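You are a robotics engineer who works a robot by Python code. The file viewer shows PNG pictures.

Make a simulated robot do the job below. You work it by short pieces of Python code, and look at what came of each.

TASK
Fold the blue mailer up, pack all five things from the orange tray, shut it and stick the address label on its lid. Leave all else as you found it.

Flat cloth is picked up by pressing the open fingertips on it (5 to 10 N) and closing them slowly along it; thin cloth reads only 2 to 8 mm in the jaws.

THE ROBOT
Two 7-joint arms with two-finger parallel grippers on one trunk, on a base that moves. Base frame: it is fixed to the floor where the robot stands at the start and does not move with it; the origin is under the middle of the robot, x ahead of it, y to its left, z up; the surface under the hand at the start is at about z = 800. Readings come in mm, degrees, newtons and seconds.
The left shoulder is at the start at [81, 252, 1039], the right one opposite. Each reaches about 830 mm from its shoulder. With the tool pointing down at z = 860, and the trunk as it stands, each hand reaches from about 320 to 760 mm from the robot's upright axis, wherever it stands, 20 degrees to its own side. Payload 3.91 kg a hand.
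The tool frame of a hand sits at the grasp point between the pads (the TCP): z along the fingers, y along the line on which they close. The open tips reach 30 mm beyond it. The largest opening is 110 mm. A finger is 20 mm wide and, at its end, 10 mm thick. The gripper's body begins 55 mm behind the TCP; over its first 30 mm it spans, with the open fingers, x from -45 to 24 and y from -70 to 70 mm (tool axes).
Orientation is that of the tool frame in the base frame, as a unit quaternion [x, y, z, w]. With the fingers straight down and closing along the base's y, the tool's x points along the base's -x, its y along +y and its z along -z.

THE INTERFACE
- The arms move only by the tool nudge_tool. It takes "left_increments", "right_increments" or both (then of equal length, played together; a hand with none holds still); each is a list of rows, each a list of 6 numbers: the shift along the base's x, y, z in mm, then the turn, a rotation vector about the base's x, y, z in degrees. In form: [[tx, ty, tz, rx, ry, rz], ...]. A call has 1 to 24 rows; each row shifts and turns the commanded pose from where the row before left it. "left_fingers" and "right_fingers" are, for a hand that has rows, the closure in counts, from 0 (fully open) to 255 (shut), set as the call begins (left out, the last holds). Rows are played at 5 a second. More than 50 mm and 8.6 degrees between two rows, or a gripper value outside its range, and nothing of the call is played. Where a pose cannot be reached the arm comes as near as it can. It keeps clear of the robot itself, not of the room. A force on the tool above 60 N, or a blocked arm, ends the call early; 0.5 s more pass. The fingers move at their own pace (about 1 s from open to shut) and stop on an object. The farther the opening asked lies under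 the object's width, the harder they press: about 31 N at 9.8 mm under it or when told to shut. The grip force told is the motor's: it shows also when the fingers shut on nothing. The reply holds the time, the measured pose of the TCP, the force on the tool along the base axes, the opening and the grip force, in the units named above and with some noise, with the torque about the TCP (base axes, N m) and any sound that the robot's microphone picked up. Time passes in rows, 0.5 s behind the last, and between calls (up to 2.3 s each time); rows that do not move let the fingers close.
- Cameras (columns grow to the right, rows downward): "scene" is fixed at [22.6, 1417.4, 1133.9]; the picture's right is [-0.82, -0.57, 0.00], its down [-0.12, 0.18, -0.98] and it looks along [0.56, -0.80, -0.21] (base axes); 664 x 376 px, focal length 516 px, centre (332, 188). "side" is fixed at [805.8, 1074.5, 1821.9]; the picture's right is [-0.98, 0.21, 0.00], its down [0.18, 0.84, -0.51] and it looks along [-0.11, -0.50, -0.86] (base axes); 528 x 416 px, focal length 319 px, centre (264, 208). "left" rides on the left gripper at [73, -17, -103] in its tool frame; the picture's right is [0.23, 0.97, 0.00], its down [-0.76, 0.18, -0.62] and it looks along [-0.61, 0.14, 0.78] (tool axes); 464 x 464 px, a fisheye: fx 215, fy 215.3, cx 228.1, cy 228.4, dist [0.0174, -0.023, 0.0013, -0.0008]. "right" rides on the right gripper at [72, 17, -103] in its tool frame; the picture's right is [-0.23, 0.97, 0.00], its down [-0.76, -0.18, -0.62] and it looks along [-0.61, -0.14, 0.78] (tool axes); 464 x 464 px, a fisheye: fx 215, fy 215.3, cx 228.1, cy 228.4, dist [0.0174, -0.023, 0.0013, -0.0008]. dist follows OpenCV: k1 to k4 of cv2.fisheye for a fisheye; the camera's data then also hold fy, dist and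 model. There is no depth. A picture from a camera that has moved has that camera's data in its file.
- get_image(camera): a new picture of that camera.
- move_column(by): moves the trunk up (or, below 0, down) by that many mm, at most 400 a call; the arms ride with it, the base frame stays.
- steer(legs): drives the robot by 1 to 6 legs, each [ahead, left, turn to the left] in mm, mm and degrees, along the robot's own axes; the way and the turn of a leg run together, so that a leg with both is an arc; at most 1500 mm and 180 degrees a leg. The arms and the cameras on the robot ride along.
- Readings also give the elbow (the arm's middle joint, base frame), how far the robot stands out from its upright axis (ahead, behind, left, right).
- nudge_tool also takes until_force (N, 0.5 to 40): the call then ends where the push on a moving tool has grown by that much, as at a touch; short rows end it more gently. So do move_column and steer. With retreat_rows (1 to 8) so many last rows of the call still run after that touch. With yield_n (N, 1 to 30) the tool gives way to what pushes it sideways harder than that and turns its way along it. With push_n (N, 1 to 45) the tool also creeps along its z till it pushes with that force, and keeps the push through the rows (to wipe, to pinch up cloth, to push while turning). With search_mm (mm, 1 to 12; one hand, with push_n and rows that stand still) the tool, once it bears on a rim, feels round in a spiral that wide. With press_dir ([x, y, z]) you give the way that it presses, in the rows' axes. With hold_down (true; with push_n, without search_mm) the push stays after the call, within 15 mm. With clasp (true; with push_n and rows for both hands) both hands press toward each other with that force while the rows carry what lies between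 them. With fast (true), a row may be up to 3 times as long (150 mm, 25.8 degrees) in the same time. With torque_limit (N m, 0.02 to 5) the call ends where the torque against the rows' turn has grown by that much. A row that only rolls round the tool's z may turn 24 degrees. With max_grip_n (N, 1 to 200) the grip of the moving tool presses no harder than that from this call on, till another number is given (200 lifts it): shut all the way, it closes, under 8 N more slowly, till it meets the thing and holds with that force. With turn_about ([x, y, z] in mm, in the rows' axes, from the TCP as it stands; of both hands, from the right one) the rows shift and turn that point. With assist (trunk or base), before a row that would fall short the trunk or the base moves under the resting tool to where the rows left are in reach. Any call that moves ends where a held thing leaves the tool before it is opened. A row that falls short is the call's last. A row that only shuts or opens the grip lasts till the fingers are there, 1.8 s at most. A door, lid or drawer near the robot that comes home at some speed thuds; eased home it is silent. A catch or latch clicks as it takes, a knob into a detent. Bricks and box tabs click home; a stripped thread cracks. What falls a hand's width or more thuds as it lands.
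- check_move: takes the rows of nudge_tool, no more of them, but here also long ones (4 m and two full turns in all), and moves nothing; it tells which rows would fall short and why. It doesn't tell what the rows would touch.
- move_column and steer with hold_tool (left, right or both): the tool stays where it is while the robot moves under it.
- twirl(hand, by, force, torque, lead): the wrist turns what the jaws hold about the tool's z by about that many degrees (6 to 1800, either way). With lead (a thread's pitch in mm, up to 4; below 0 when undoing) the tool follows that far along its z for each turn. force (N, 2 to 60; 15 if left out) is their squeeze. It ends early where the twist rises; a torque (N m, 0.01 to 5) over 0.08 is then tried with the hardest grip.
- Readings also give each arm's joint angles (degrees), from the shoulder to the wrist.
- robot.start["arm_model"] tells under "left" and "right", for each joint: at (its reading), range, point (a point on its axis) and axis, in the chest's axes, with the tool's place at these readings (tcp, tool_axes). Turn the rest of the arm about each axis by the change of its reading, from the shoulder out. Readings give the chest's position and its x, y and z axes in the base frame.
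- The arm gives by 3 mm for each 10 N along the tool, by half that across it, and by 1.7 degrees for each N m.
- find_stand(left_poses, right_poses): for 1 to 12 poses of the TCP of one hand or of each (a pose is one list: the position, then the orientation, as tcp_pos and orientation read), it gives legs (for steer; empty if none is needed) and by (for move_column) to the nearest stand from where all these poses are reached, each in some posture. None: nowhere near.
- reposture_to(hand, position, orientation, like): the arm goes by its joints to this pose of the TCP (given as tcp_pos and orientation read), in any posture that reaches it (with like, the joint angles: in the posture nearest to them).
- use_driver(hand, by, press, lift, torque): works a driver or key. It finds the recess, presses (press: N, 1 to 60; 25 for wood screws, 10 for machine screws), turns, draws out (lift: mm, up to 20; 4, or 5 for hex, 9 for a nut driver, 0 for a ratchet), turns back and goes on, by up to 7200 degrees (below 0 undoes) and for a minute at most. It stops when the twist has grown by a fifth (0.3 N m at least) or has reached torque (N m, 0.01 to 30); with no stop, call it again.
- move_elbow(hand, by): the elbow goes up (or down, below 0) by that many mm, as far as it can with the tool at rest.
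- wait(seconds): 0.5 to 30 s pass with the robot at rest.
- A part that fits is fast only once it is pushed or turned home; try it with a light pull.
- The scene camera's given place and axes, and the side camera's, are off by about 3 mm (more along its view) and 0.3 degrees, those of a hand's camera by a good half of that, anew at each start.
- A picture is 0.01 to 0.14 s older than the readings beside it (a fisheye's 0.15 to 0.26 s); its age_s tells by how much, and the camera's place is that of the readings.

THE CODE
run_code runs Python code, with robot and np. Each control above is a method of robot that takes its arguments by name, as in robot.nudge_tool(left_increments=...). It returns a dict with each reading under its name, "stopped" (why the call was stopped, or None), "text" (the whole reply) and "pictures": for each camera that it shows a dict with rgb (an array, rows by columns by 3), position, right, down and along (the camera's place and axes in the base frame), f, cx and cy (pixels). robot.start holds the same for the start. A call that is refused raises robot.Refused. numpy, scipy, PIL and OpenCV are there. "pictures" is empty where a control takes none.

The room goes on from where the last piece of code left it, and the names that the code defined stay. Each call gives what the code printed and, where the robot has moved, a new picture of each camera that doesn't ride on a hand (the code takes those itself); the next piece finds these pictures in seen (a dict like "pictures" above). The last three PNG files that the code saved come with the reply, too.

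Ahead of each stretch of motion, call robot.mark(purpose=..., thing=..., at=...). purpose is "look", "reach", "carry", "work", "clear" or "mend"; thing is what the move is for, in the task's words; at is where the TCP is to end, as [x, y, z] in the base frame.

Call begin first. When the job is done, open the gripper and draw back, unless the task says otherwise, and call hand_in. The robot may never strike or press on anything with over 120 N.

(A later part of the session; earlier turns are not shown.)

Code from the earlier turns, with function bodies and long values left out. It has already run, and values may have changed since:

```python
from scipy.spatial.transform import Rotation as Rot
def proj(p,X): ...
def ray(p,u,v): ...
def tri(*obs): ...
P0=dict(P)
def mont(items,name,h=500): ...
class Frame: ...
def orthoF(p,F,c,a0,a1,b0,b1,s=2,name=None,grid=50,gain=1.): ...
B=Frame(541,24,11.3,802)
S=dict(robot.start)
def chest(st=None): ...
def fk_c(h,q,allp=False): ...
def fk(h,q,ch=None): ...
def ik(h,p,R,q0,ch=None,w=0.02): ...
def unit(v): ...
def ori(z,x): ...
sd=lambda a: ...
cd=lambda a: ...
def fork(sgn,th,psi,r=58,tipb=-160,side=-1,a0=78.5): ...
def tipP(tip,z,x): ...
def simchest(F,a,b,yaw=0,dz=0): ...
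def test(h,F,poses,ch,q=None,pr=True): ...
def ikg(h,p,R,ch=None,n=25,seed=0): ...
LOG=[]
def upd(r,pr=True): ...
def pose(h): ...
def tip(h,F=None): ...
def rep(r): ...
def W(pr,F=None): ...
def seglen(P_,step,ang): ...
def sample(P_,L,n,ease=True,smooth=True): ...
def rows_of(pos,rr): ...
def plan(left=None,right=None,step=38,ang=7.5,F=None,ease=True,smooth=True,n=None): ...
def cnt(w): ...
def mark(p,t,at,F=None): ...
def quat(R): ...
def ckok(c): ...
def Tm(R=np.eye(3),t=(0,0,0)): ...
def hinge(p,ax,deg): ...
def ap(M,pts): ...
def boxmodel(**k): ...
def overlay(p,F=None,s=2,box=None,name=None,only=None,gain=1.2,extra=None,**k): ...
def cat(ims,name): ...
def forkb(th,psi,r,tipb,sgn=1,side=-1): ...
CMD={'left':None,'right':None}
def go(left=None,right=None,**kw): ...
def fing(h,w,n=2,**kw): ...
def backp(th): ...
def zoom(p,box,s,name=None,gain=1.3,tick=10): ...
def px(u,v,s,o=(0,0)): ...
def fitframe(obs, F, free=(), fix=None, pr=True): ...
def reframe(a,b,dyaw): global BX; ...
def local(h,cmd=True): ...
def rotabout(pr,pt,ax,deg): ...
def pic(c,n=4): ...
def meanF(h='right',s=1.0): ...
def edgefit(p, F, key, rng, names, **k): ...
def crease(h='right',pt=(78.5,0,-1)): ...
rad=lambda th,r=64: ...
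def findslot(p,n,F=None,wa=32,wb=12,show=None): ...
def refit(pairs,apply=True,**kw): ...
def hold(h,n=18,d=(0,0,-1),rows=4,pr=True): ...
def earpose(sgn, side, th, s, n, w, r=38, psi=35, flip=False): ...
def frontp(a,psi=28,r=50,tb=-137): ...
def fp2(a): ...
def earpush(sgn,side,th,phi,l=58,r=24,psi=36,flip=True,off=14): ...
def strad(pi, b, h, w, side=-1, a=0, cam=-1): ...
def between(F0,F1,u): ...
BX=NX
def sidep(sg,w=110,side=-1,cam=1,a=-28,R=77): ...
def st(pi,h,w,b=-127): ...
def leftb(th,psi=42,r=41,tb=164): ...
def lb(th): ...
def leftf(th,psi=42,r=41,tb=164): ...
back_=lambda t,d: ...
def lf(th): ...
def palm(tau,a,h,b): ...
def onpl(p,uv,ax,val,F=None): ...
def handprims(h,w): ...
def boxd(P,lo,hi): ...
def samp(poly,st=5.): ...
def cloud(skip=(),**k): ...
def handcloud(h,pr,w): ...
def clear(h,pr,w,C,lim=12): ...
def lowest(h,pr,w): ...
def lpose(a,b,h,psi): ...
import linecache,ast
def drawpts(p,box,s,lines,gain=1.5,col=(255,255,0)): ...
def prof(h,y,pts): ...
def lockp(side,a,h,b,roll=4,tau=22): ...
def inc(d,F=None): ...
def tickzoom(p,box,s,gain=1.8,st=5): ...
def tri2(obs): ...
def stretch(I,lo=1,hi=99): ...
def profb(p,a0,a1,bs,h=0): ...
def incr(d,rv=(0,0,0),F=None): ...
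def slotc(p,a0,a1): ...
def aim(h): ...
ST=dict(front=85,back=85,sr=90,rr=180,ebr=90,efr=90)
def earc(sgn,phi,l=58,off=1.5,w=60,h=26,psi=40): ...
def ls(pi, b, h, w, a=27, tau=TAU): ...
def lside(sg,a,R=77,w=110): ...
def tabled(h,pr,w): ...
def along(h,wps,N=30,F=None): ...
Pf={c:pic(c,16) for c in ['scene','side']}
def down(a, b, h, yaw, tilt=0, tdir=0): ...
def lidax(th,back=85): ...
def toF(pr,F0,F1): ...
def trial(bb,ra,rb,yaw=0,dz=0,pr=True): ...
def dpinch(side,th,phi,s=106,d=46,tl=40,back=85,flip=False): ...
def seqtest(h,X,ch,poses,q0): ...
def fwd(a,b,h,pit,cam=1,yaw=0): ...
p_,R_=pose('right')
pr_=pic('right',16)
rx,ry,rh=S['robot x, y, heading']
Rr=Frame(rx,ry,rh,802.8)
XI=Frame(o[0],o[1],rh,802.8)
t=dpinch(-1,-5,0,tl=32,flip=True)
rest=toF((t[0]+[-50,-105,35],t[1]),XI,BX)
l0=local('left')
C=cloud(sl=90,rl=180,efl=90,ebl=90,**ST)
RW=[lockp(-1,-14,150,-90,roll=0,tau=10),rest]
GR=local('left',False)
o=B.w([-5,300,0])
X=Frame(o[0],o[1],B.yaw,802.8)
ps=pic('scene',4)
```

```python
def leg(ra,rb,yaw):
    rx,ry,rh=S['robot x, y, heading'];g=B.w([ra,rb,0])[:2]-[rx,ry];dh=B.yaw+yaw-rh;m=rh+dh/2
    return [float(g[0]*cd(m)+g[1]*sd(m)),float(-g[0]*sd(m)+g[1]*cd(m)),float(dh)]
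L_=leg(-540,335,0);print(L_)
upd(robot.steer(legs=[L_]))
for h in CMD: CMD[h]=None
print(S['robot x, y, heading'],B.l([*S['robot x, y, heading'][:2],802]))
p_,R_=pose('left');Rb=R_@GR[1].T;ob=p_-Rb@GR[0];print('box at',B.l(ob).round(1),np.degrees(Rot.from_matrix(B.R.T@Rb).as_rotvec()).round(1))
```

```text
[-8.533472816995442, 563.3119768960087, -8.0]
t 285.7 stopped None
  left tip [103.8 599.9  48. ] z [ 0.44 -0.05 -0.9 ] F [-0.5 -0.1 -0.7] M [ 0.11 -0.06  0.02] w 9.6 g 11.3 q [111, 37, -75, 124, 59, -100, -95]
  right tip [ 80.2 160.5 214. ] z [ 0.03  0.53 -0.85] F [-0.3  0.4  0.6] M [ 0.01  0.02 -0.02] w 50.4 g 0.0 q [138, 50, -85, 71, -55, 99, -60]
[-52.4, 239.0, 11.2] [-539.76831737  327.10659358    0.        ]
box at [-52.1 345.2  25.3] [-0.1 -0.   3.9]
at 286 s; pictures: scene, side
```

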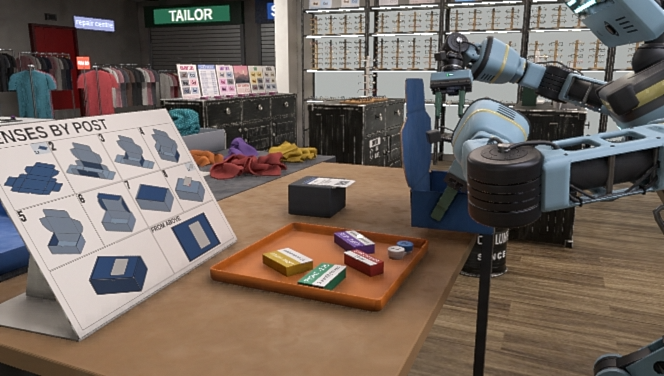

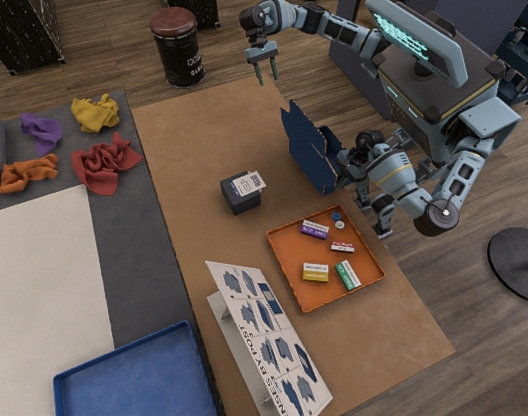

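```python
o=B.w([-10,297,0]);BX=Frame(o[0],o[1],B.yaw,802.8)
mark('carry','blue mailer',GR[0])
go(left=[(GR[0]+[-12,12,18],GR[1]),(GR[0]+[0,0,0.5],GR[1])],step=20,pr=False)
mark('work','left side wall of the blue mailer',lockp(1,28,15,124,6,28)[0])
go(left=[lockp(1,29,21,122.5,roll=6,tau=28)],lw=0,max_grip_n=6,n=3)
d=BX.d(unit([0.1,0.1,-1]))
upd(robot.nudge_tool(left_increments=[[0]*6]*10,push_n=36,press_dir=[float(x) for x in d]));CMD['left']=None
P={c:pic(c,8) for c in['left','right']}
cat([zoom(P['left'],(160,40,330,270),3.4,gain=1.6),zoom(P['right'],(0,0,464,464),1.7,gain=1.5)],'a.png')
```

```text
t 288.4 stopped None
  left tip [ 26.7 123.8  22.6] z [ 0.47  0.08 -0.88] F [ 0.2 -0.  -0.2] M [-0.3   0.02 -0.09] w 13.0 g 6.6 q [111, 27, -81, 111, 53, -97, -103]
  right tip [  43.4 -265.7  215.1] z [-0.08  0.52 -0.85] F [ 0.7 -0.2  0. ] M [-0.03 -0.03  0.01] w 50.4 g 0.0 q [138, 50, -85, 71, -55, 99, -60]
  > left joints allow a turn about the tool's z of: [80.0, -290.0]
t 290.6 stopped None
  left tip [ 26.4 122.8  11.4] z [ 0.44  0.07 -0.89] F [-4.7  0.5 34.9] M [-0.43  1.46  0.12] w 13.0 g 7.4 q [110, 27, -80, 110, 53, -96, -104]
  right tip [  41.4 -266.7  216. ] z [-0.08  0.52 -0.85] F [0.1 1.2 0.2] M [-0.01 -0.03  0.01] w 50.4 g 0.1 q [138, 50, -85, 71, -55, 99, -60]
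  > left joints allow a turn about the tool's z of: [80.0, -300.0]
at 291 s; pictures: scene, side, a.png
```

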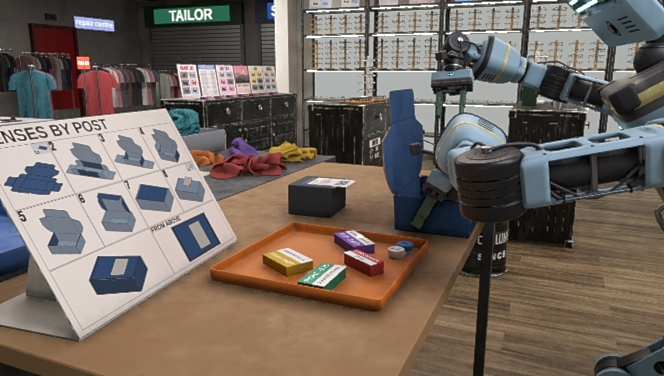

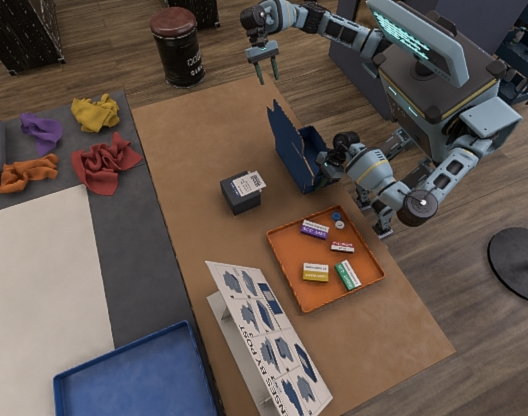

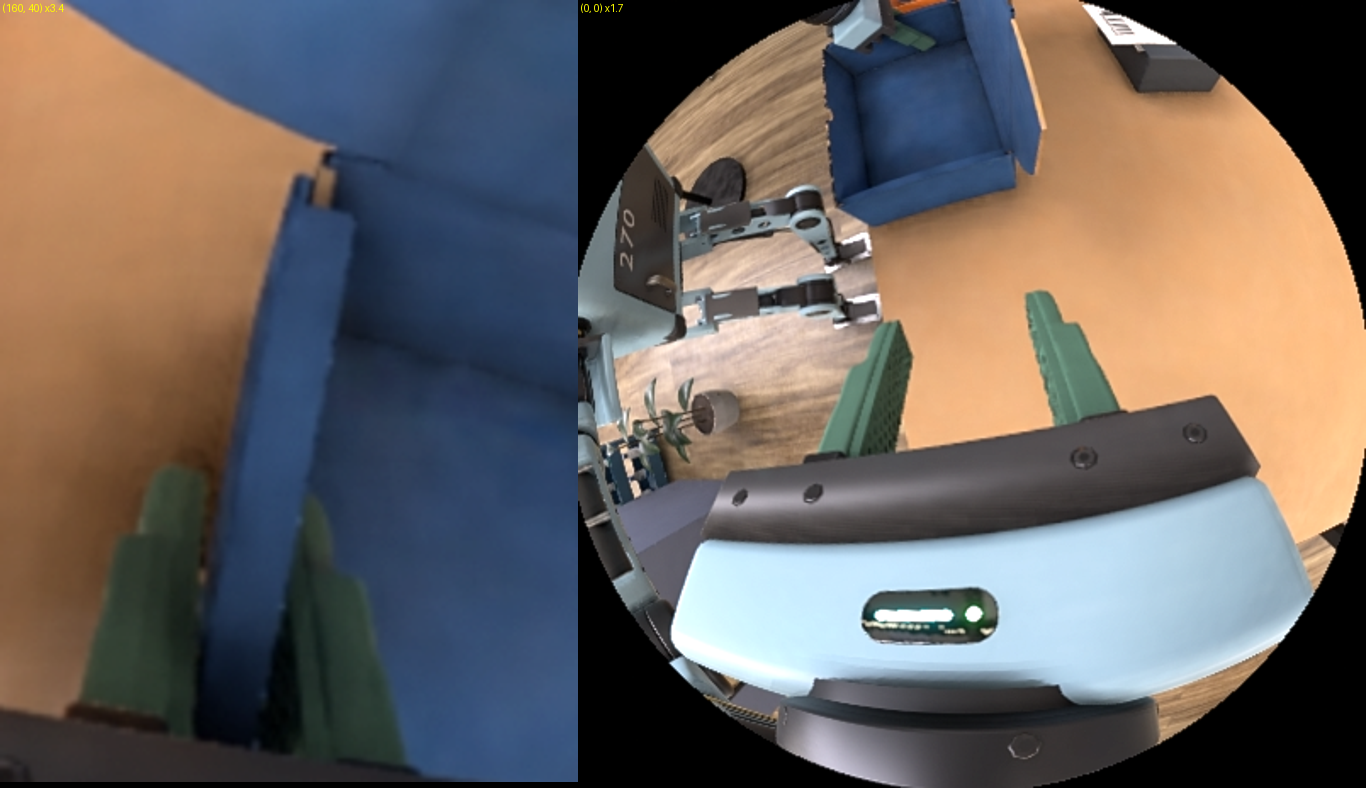

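```python
upd(robot.wait(seconds=6),pr=False)
mark('clear','blue mailer',lockp(1,20,100,122,2,22)[0])
upd(robot.nudge_tool(left_increments=[[0]*6,incr([-2,-2,14])],left_fingers=cnt(68),max_grip_n=40))
CMD['left']=W(lockp(1,27,8,123.5,roll=6,tau=28),BX)
g=toF(down(80,762,95,-90,12,0),B,BX)
mark('reach','green box',down(80,762,6,-90,12,0)[0],F=B)
LW=[lockp(1,16,60,121,3,24),lockp(1,8,112,135,0,20),toF(down(45,600,120,-135,14,0),B,BX),g]
C=cloud(sl=90,rl=180,efl=90,ebl=90,**ST)
print([clear('left',x,68,C,12) for x in along('left',LW,14)])
go(left=LW)
P={c:pic(c,8) for c in['left','right']}
cat([zoom(P['left'],(0,0,464,464),1.8,gain=1.1),zoom(P['right'],(140,0,280,140),6,gain=2)],'a.png')
```

```text
t 298.6 stopped None
  left tip [ 28.3 122.6  13.7] z [ 0.43  0.06 -0.9 ] F [-1.2  0.6  1.6] M [0.02 0.04 0.02] w 68.2 g 0.1 q [110, 27, -80, 109, 54, -96, -104]
  right tip [  44.4 -266.8  215.5] z [-0.07  0.52 -0.85] F [0.2 0.2 0. ] M [ 0.01 -0.   -0.02] w 50.4 g 0.0 q [138, 50, -85, 71, -55, 99, -60]
  > left hand out of reach, approached as far as the arm can: row 1 (row 1: the arm can't take that pose from this posture; short by 0.0 mm and 3.0 degrees)
  > left joints allow a turn about the tool's z of: [80.0, -290.0]
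[['f+/base 1', 'palm/efl -8', 'palm/sl -9', 'palm/il -10'], [], [], [], [], [], [], [], [], [], [], [], [], [], []]
t 302.1 stopped None
  left tip [ 92.5 466.1  82.8] z [ 0.24 -0.04 -0.97] F [0.7 0.2 0. ] M [-0.01  0.    0.01] w 68.2 g 0.0 q [112, 57, -63, 80, 78, -92, -70]
  right tip [  44.4 -266.7  215.3] z [-0.07  0.52 -0.85] F [ 0.8 -1.2  0. ] M [-0.01  0.    0.  ] w 50.4 g 0.0 q [138, 50, -85, 71, -55, 99, -60]
  > left joints allow a turn about the tool's z of: [100.0, -240.0]
at 302 s; pictures: scene, side, a.png
```

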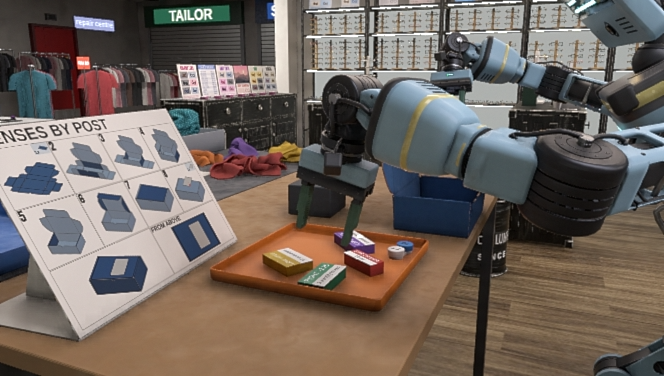

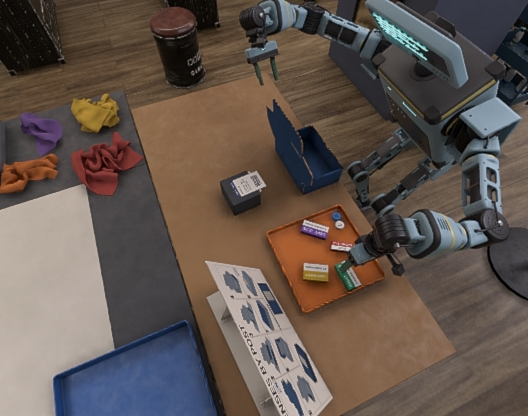

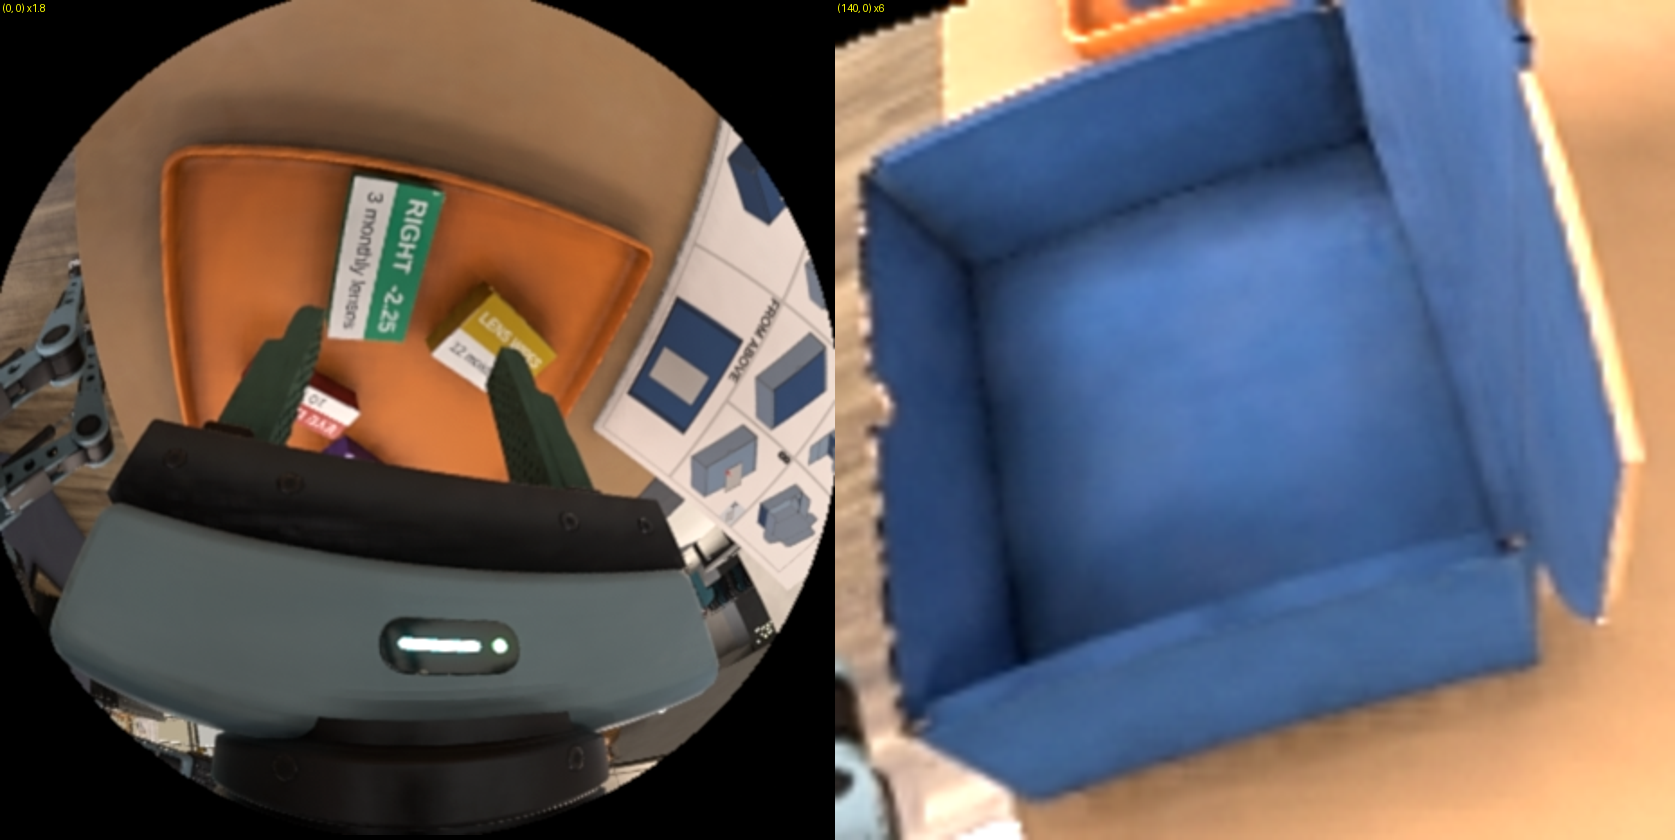

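```python
for h in CMD: CMD[h]=None
PG=P['left']
def pxo(p,F,h,a,b): return proj(p,F.w([a,b,h]))+0.5
c1=[(354,177),(443,192),(405,341),(329,338)];c0=[(58,807),(104,807),(104,716),(58,716)]
for u,(a_,b_) in zip(c1,c0): print(B.l(tri2([(PG,np.array(u)/1.8),(P0['left'],pxo(P0['left'],B,20,a_,b_))])).round(1))
cat([orthoF(PG,B,24,0,240,630,830,s=3.5,grid=20,gain=1.1),orthoF(P0['left'],B,24,0,240,630,830,s=3.5,grid=20,gain=1.1)],'a.png')
tickzoom(Pf['scene'],(250,220,430,295),9,gain=1.1,st=10).save('b.png')
```

```text
[ 58.9 812.2  14.7]
[105.4 813.   13.3]
[106.8 720.8  13.2]
[ 59.9 720.   14.6]
at 302 s; pictures: a.png, b.png
```

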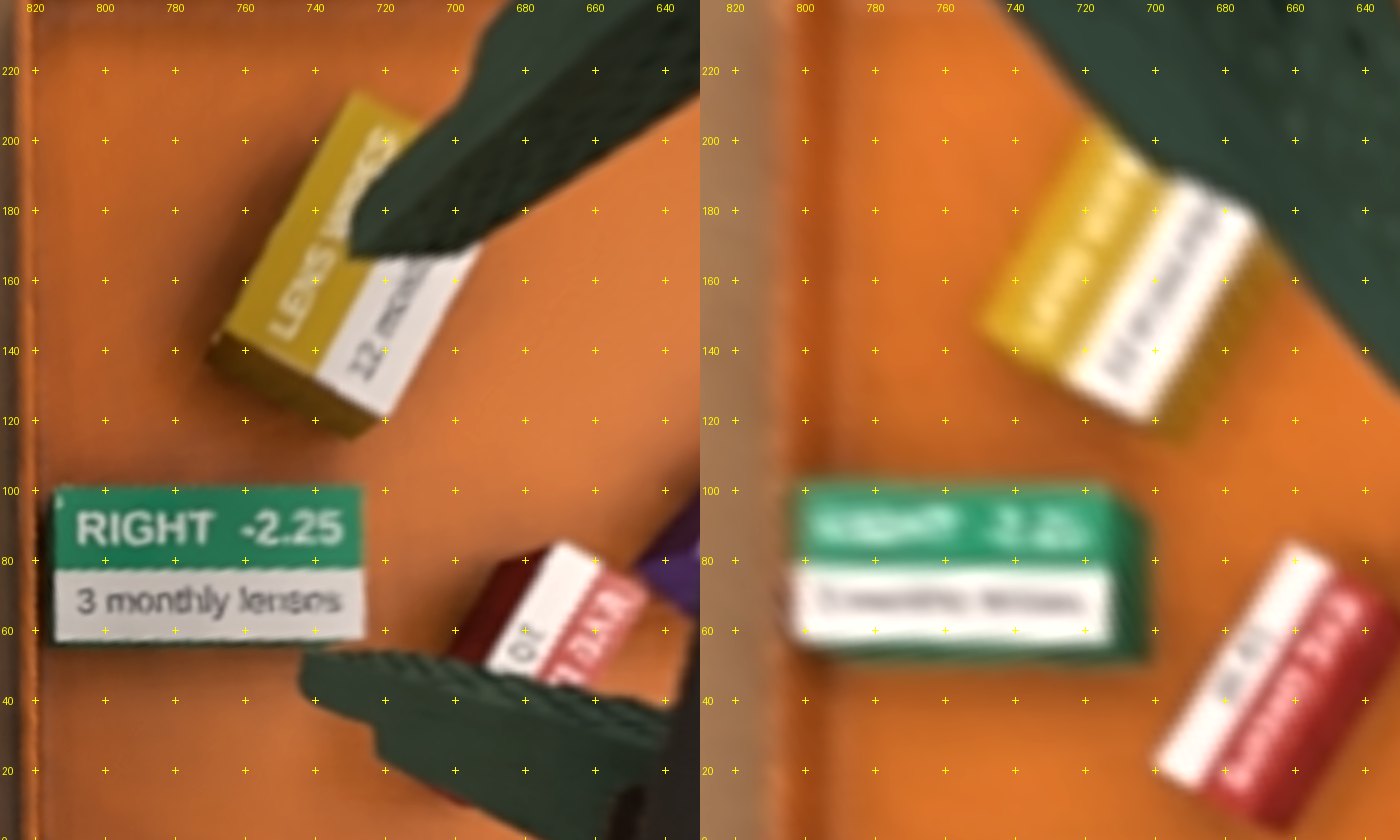

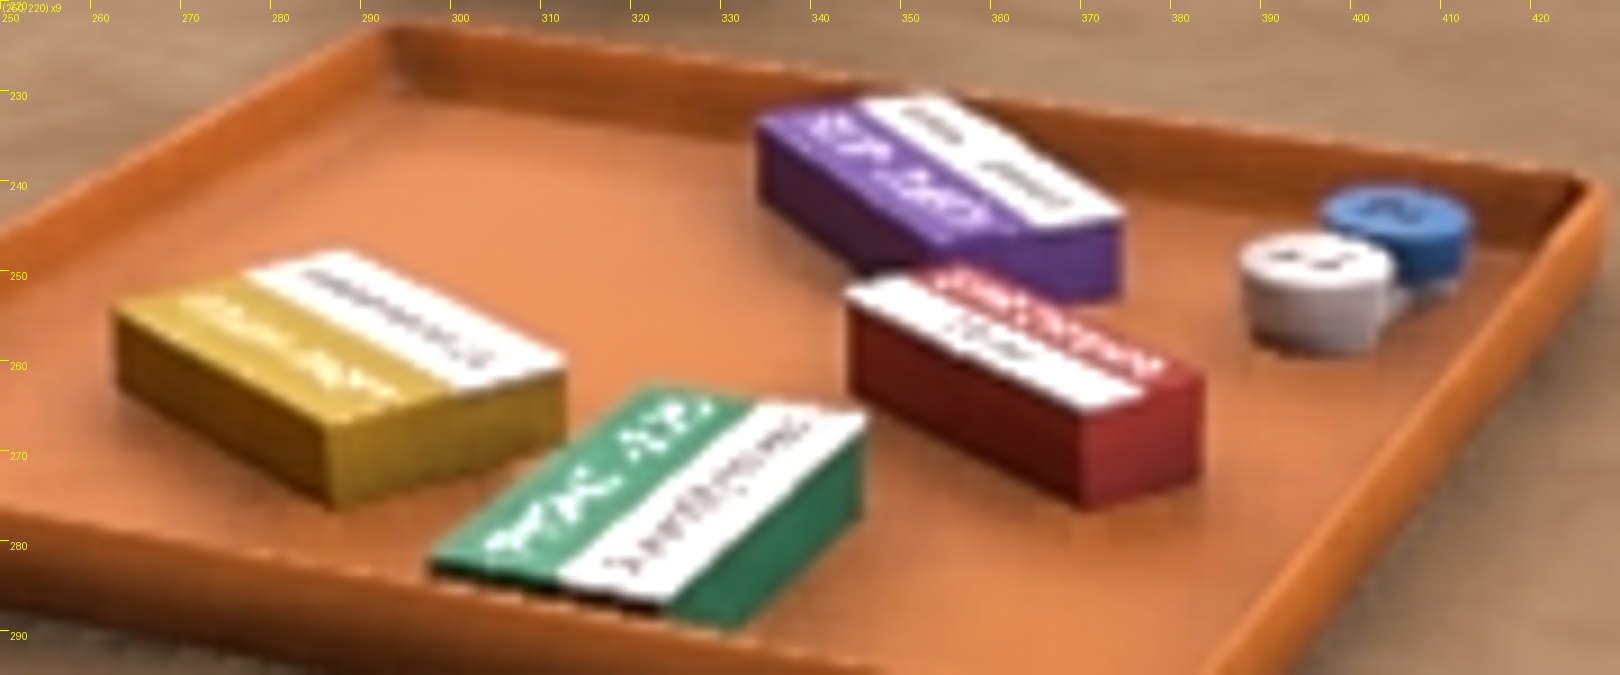

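```python
ST=dict(front=85,back=85,sr=88,rr=180,sl=88,rl=180,ebr=90,efr=90,efl=90,ebl=90)
on=['base','front','back','lid','tuck','dl','dr','sl','sr']
ps=pic('scene',8);pd_=pic('side',8)
cat([overlay(P['right'],s=5,box=(135,0,285,150),gain=1.8,only=on,**ST),overlay(pd_,s=6,box=(260,90,360,210),gain=1.6,only=on,**ST),overlay(ps,s=4,box=(370,120,490,250),gain=1.5,only=on,**ST)],'a.png')
```

```text
at 302 s; pictures: a.png
```

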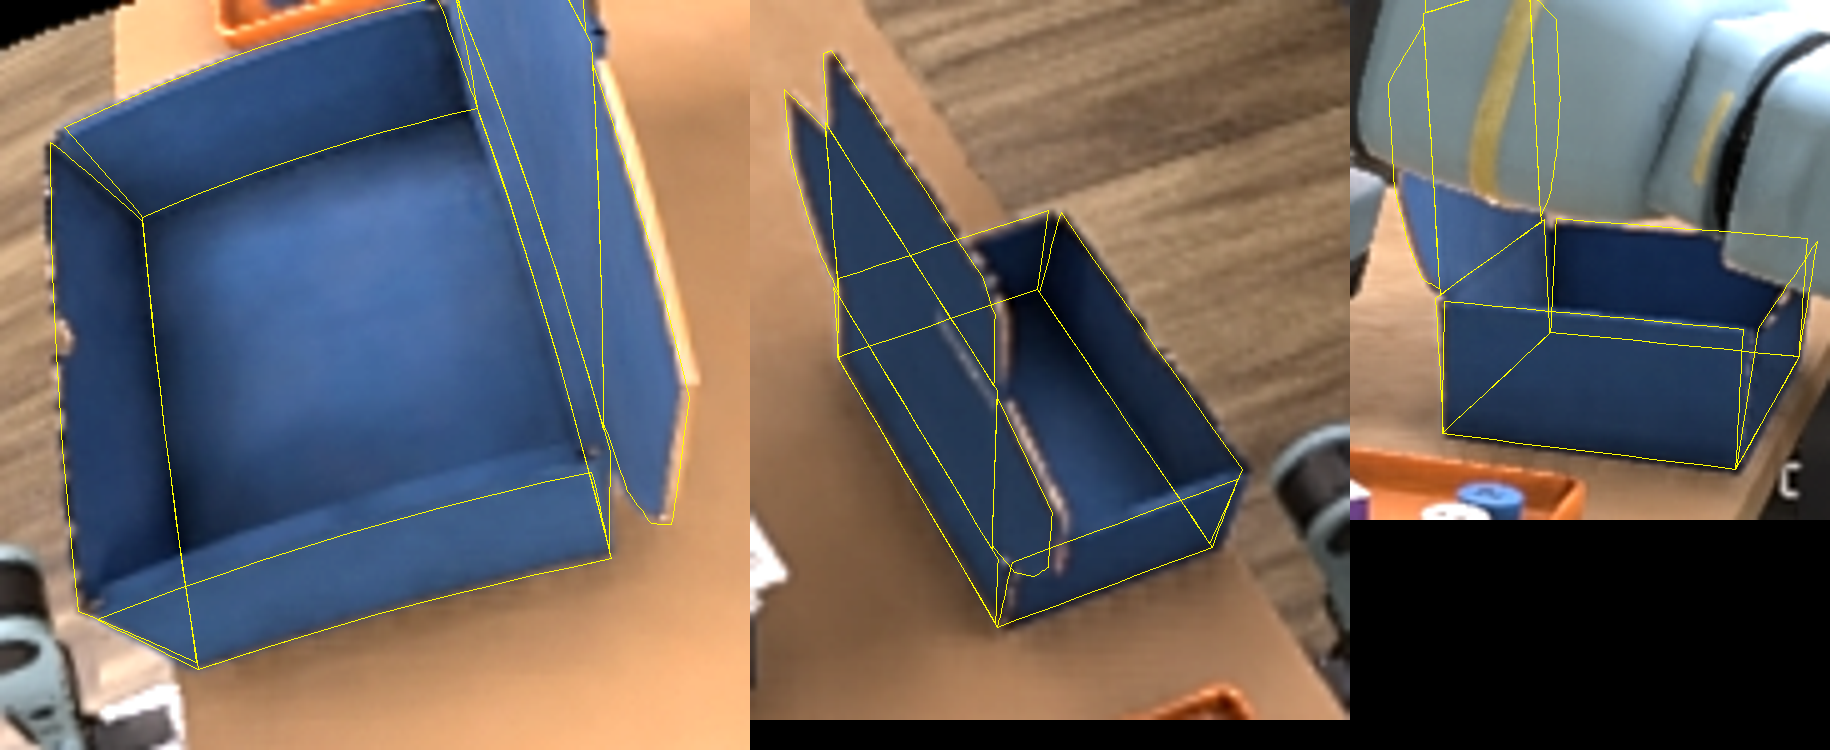

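```python
def pick(name,a,b,yaw,tilt,wopen,h=5.5,via=None,N=15):
    t=down(a,b,h,yaw,tilt,yaw);mark('reach',name,t[0],F=B)
    go(left=(via or [])+[back_(t,38),t],F=B,lw=wopen,step=28,pr=False)
    print('tip',tip('left',B).round(1),'F',np.round(S['left_contact_force'],1))
    upd(robot.nudge_tool(left_increments=[[0]*6],left_fingers=255,max_grip_n=N),pr=False);print('w',S['left_width'],'g',S['left_grasp_force'],'F',np.round(S['left_contact_force'],1),tip('left',B).round(1))
pick('green box',79.5,768,-90,0,68)
pl=pic('left',4);zoom(pl,(0,0,464,464),1.5,name='a.png',gain=1.1);
```

```text
tip [ 79.5 766.5   5. ] F [-0.9  0.7 -0.1]
w 44.1 g 12.7 F [-0.2  0.3 -0.3] [ 79.5 766.6   5.1]
at 305 s; pictures: scene, side, a.png
```

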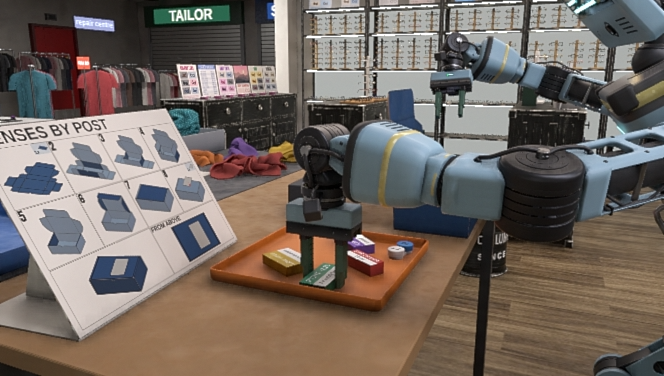

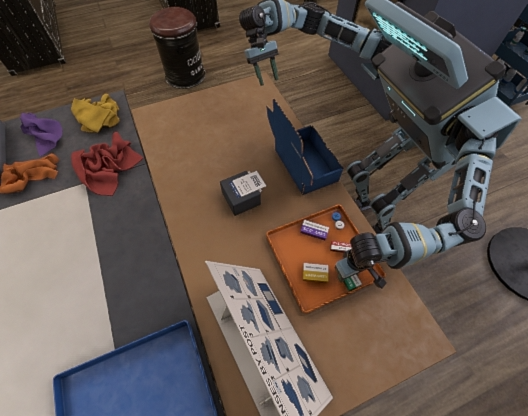

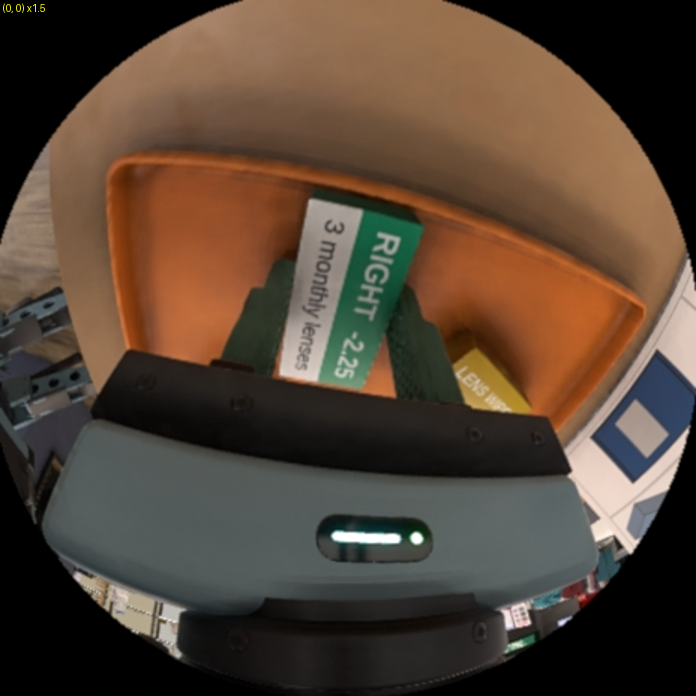

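```python
CB=cloud(**ST)
def chk(wps,w,lim=6,N=20,h='left',C=None):
    o=[(i,c) for i,c in enumerate(clear(h,x,w,C or CB,lim) for x in along(h,wps,N)) if [k for k in c if 'base' not in k]];print('clear' if not o else o);return o
def place(name,a,b,yaw,tilt,wrel,h=5.3,midyaw=None):
    p,R=local('left');tp=p+30*R[:,2];y0=np.degrees(np.arctan2(-R[1,0],-R[0,0]))
    t=down(a,b,h,yaw,tilt,yaw);ym=y0+(yaw-y0)*0.6
    wps=[(p+[0,0,40],R),down(min(tp[0],20)-15,max(235,0.55*tp[1]),105,ym,tilt,ym),down(min(a,-12)-8,max(b+50,115),110,yaw,tilt,yaw),back_(t,78),back_(t,28),t]
    o=chk(wps,S['left_width'],4)
    if o: return
    mark('carry',name,t[0]);go(left=wps,pr=False)
    print('tip',tip('left').round(1),'F',(BX.R.T@np.array(S['left_contact_force'])).round(1),'w',S['left_width'],S['stopped'])
    return t
t=place('green box',-33,52,-90,0,52)
pl=pic('left',4);zoom(pl,(0,0,464,464),1.7,name='a.png',gain=1.5);
```

```text
clear
tip [-31.   54.3   4. ] F [ 0.2 -0.   0. ] w 43.9 None
at 309 s; pictures: scene, side, a.png
```

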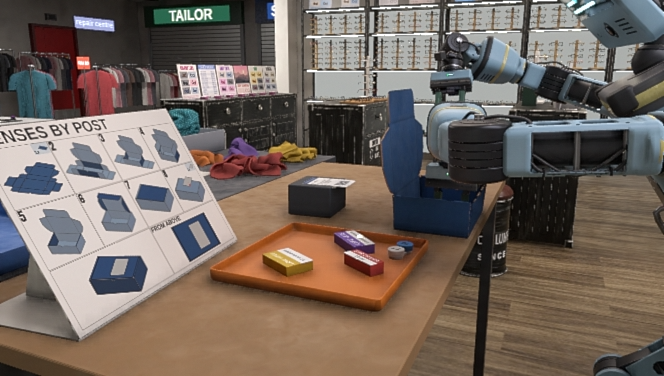

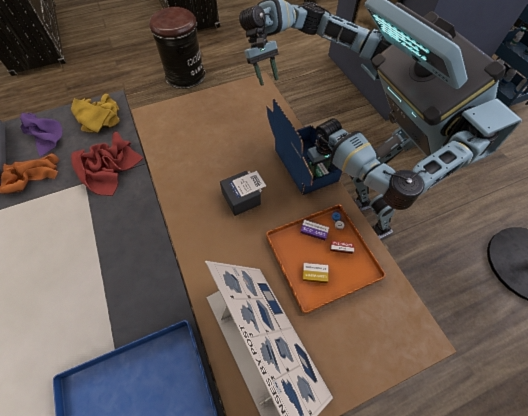

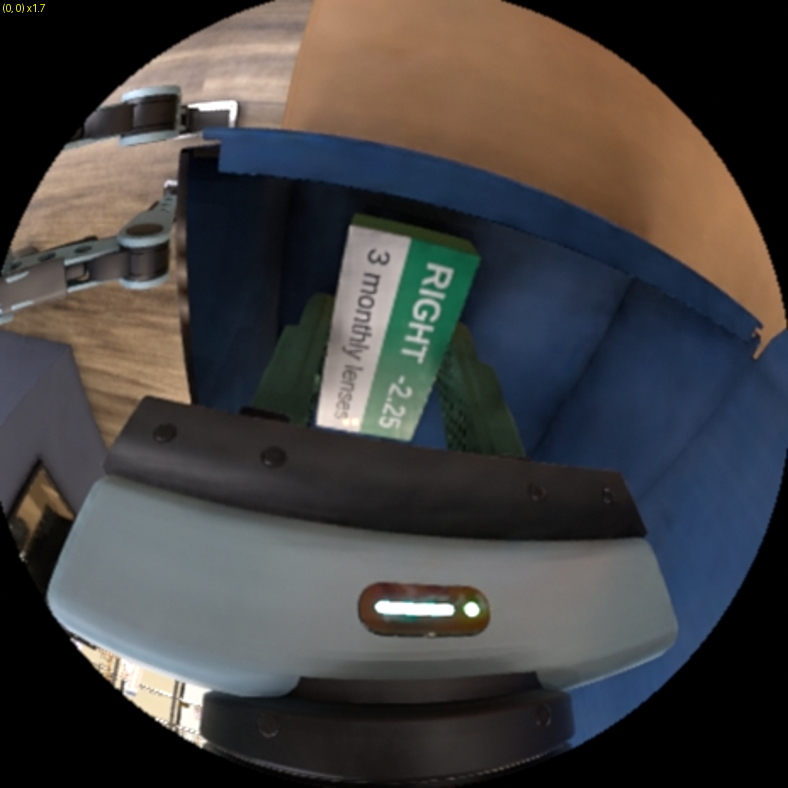

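```python
def release(name,w,dz=-1.5,da=0):
    p,R=local('left');mark('clear',name,p+[0,0,90])
    upd(robot.nudge_tool(left_increments=[incr([da,0,dz])]),pr=False) if dz else None
    upd(robot.nudge_tool(left_increments=[[0]*6],left_fingers=cnt(w),max_grip_n=40),pr=False)
    CMD['left']=W((p+[da,0,dz],R),BX);print('w',S['left_width'],'F',np.round(S['left_contact_force'],1),tip('left').round(1))
def goto_item(name,a,b,yaw,tilt,hh=75):
    p,R=local('left');tp=p+30*R[:,2];y0=np.degrees(np.arctan2(-R[1,0],-R[0,0]));tl0=np.degrees(np.arccos(-R[2,2]))
    t=down(a,b,5.5,yaw,tilt,yaw);e=toF(back_(t,hh),B,BX);ym=y0+(yaw-y0)*0.5
    wps=[back_((p,R),45),back_((p,R),90),down(min(tp[0],-5)-12,max(tp[1]+70,135),108,y0+(yaw-y0)*0.15,tl0,y0),down(min(a+10,30)-15,0.5*(135+b-297)+15,105,ym,tilt,ym),e]
    if chk(wps,S['left_width'],2): return
    mark('reach',name,t[0],F=B);go(left=wps,pr=False);print(tip('left',B).round(1),S['stopped'])
    return pic('left',8)
release('green box',53,-2,-1.5)
pl=goto_item('lens case',5.5,581.5,-101.3,0,70)
cat([zoom(pl,(0,0,464,464),1.7,gain=1.1),orthoF(pl,B,17,-50,170,510,730,s=3.6,grid=20,gain=1.1)],'a.png')
```

```text
w 52.9 F [-0.3 -0.1  0. ] [-33.1  53.7   2.5]
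clear
[  7.  580.6  76.8] None
at 312 s; pictures: scene, side, a.png
```

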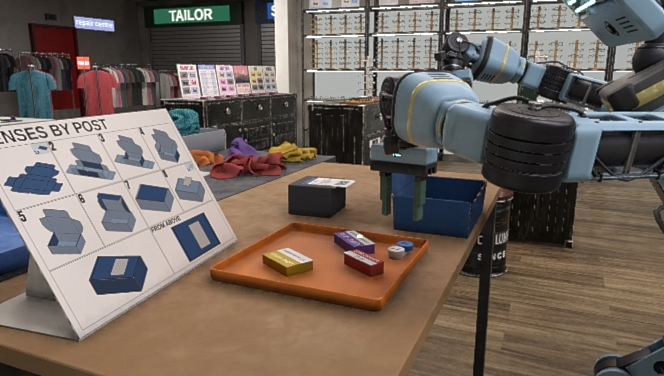

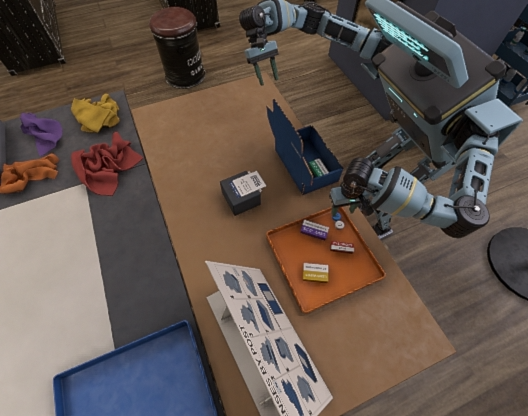

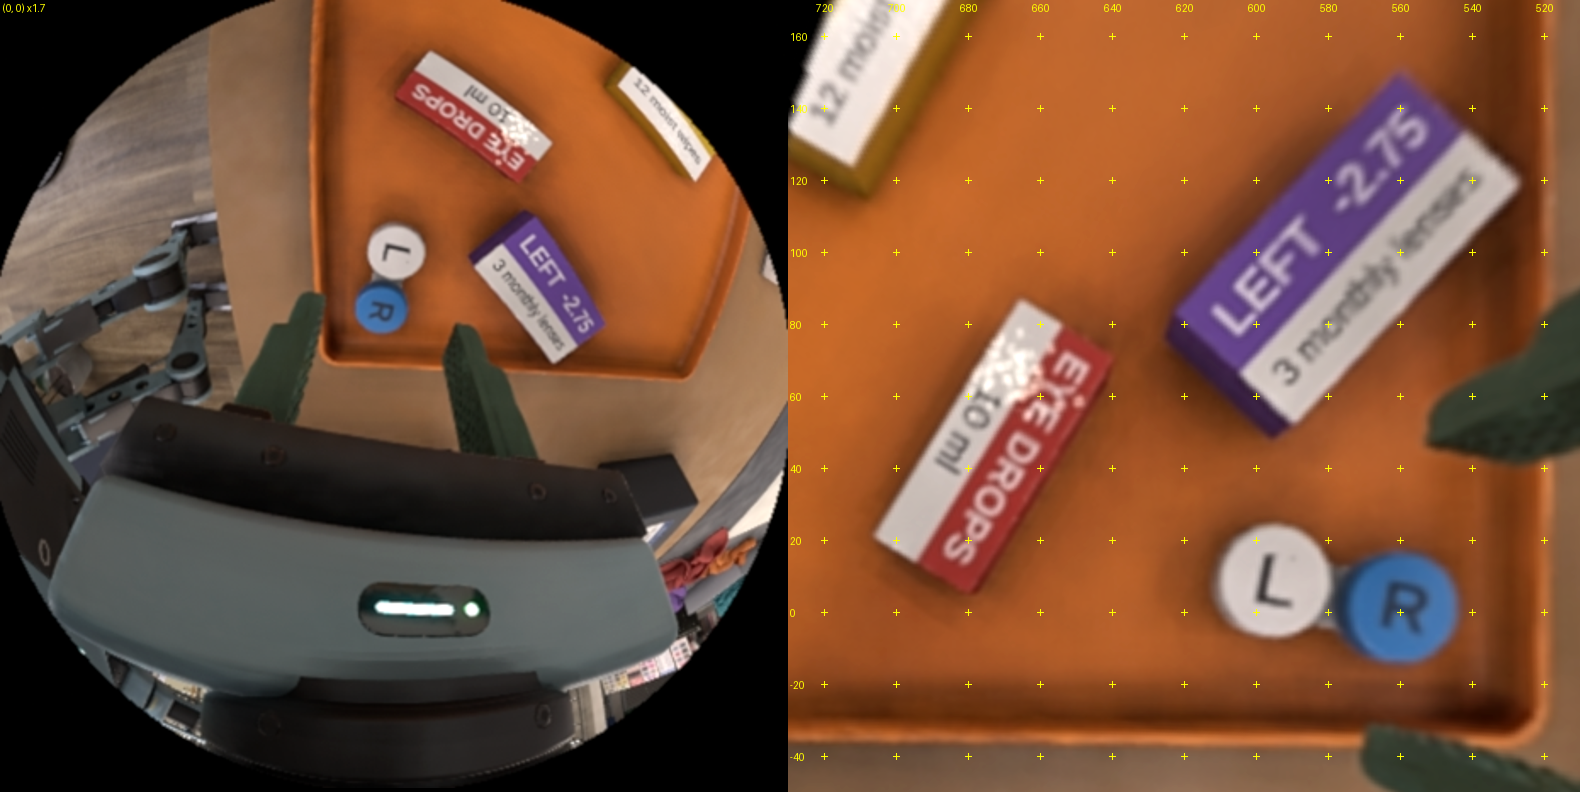

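```python
pick('lens case',5.8,578,-101.9,0,38,h=6.5,N=12)
pl=pic('left',4);zoom(pl,(0,0,464,464),1.5,name='a.png',gain=1.1);
```

```text
tip [  5.6 577.4   6.3] F [ 0.2 -1.4  0.1]
w 27.0 g 11.4 F [-0.1 -0.3 -0.1] [  5.6 577.4   6.5]
at 315 s; pictures: scene, side, a.png
```

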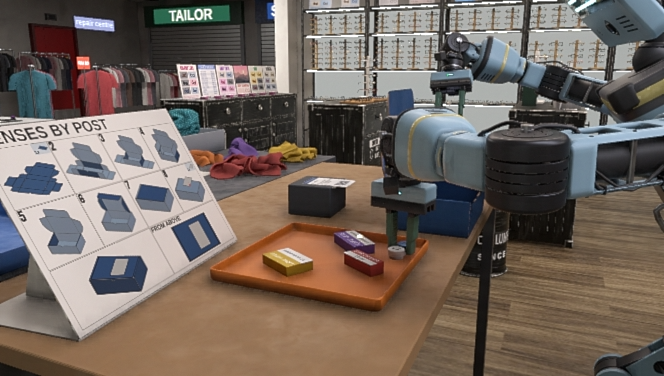

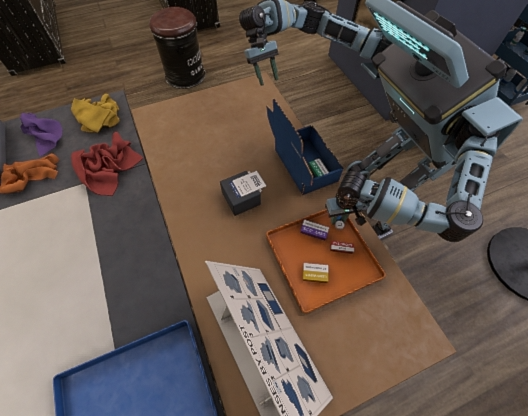

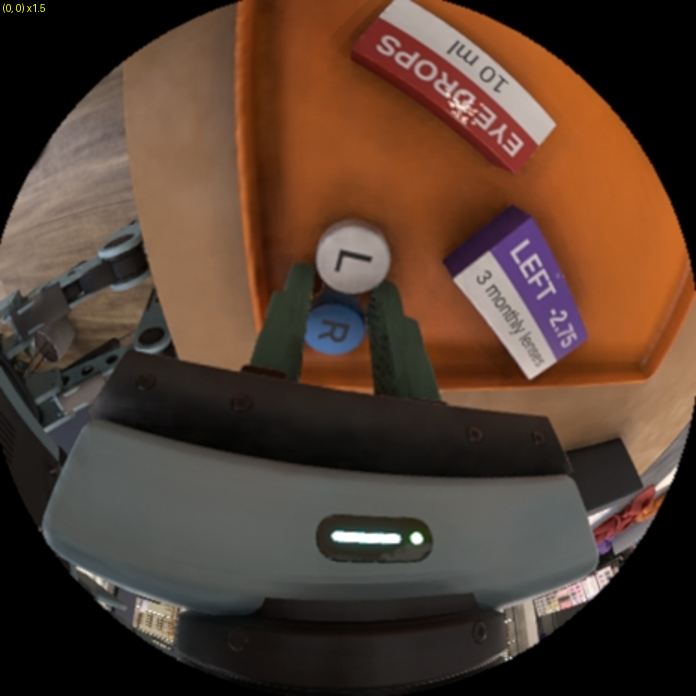

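```python
t=place('lens case',-43,-55,-90,0,38,h=4.0)
if t is not None:
    pl=pic('left',4);a=zoom(pl,(0,0,464,464),1.7,gain=1.6)
    release('lens case',40,0)
    pl=goto_item('purple box',99.4,576,-42.9,8,65)
    cat([a,orthoF(pl,B,19,-10,230,510,770,s=3.3,grid=20,gain=1.1)],'a.png')
```

```text
clear
tip [-42.1 -54.7   5.2] F [0.8 0.  1.7] w 27.0 None
w 40.0 F [ 0.  -0.5 -0.3] [-42.4 -53.3   4. ]
clear
[ 94.  580.2  67. ] None
at 322 s; pictures: scene, side, a.png
```

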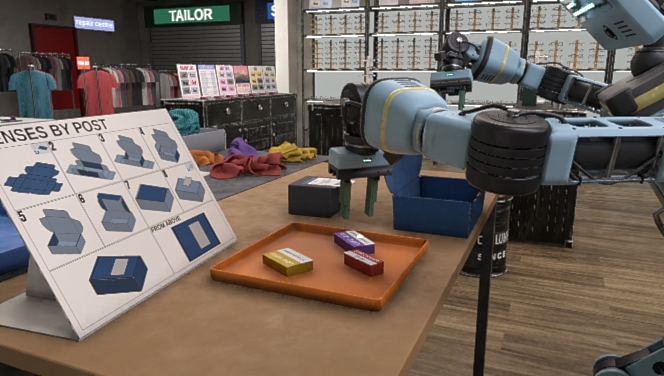

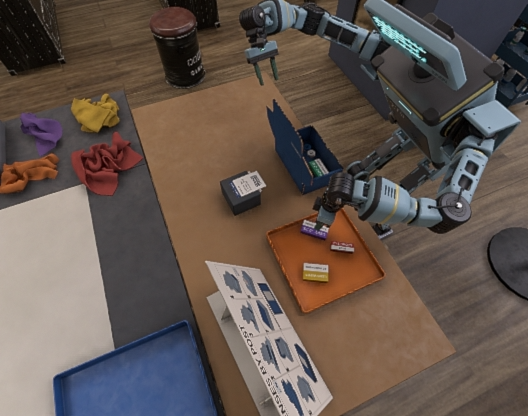

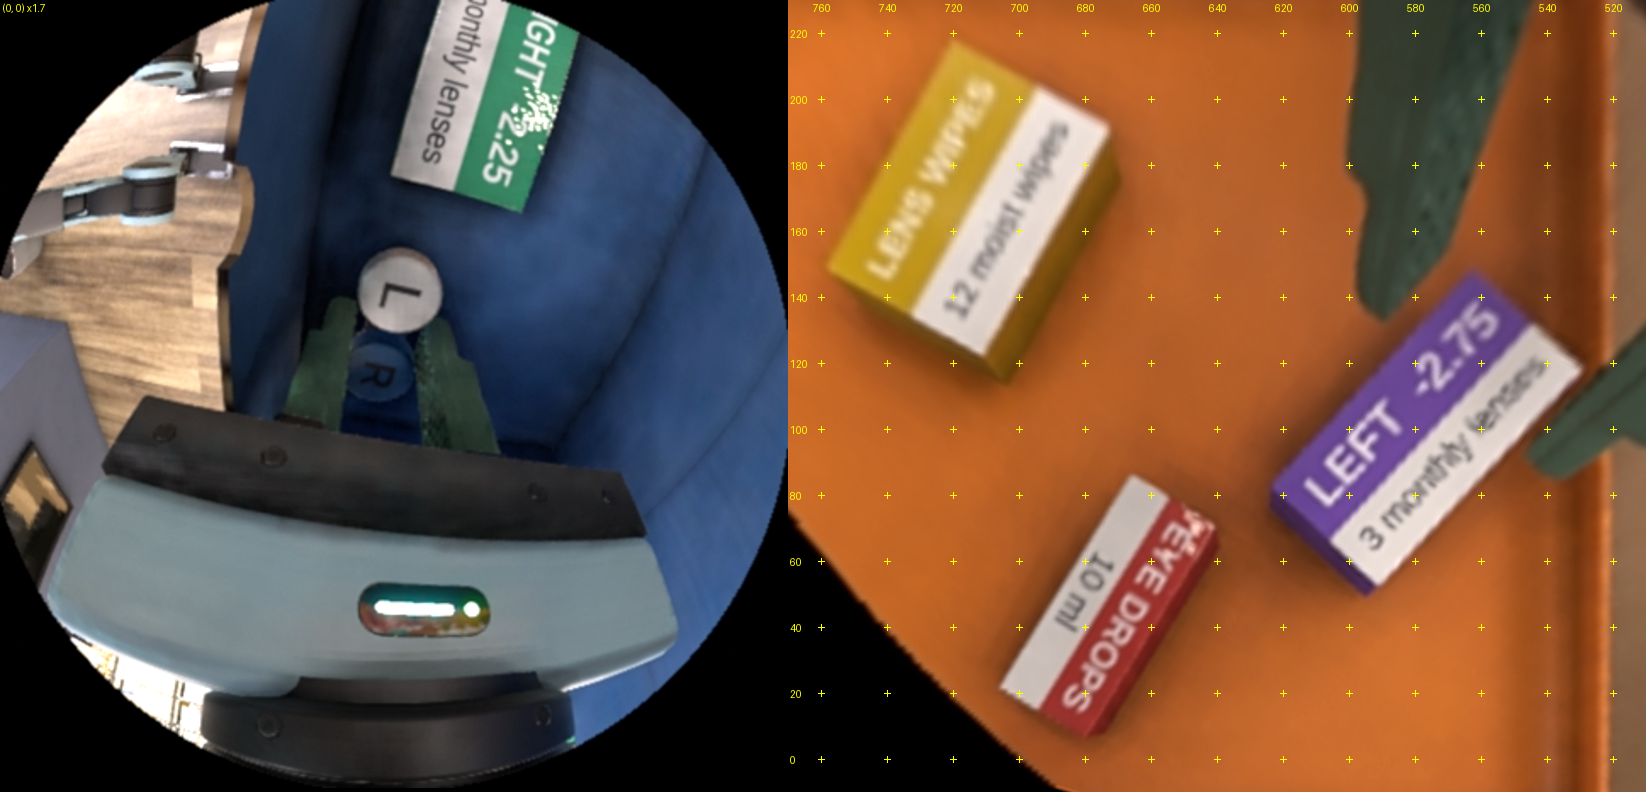

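```python
pick('purple box',99.8,576,-42.6,8,60,h=6.5)
if 40<S['left_width']<48:
    CB['R']=handcloud('right',local('right',False),50)
    t=place('purple box',25,-70,0,8,54,h=4.6)
    pl=pic('left',4);zoom(pl,(0,0,464,464),1.7,gain=1.6,name='a.png')
```

```text
tip [100.9 575.7   6.1] F [-0.9  0.7 -0.2]
w 43.8 g 13.8 F [-0.1  0.7  0.4] [100.9 575.7   6.1]
clear
tip [ 26.4 -71.4   2.9] F [-0.6  1.5  2.1] w 43.8 None
at 328 s; pictures: scene, side, a.png
```

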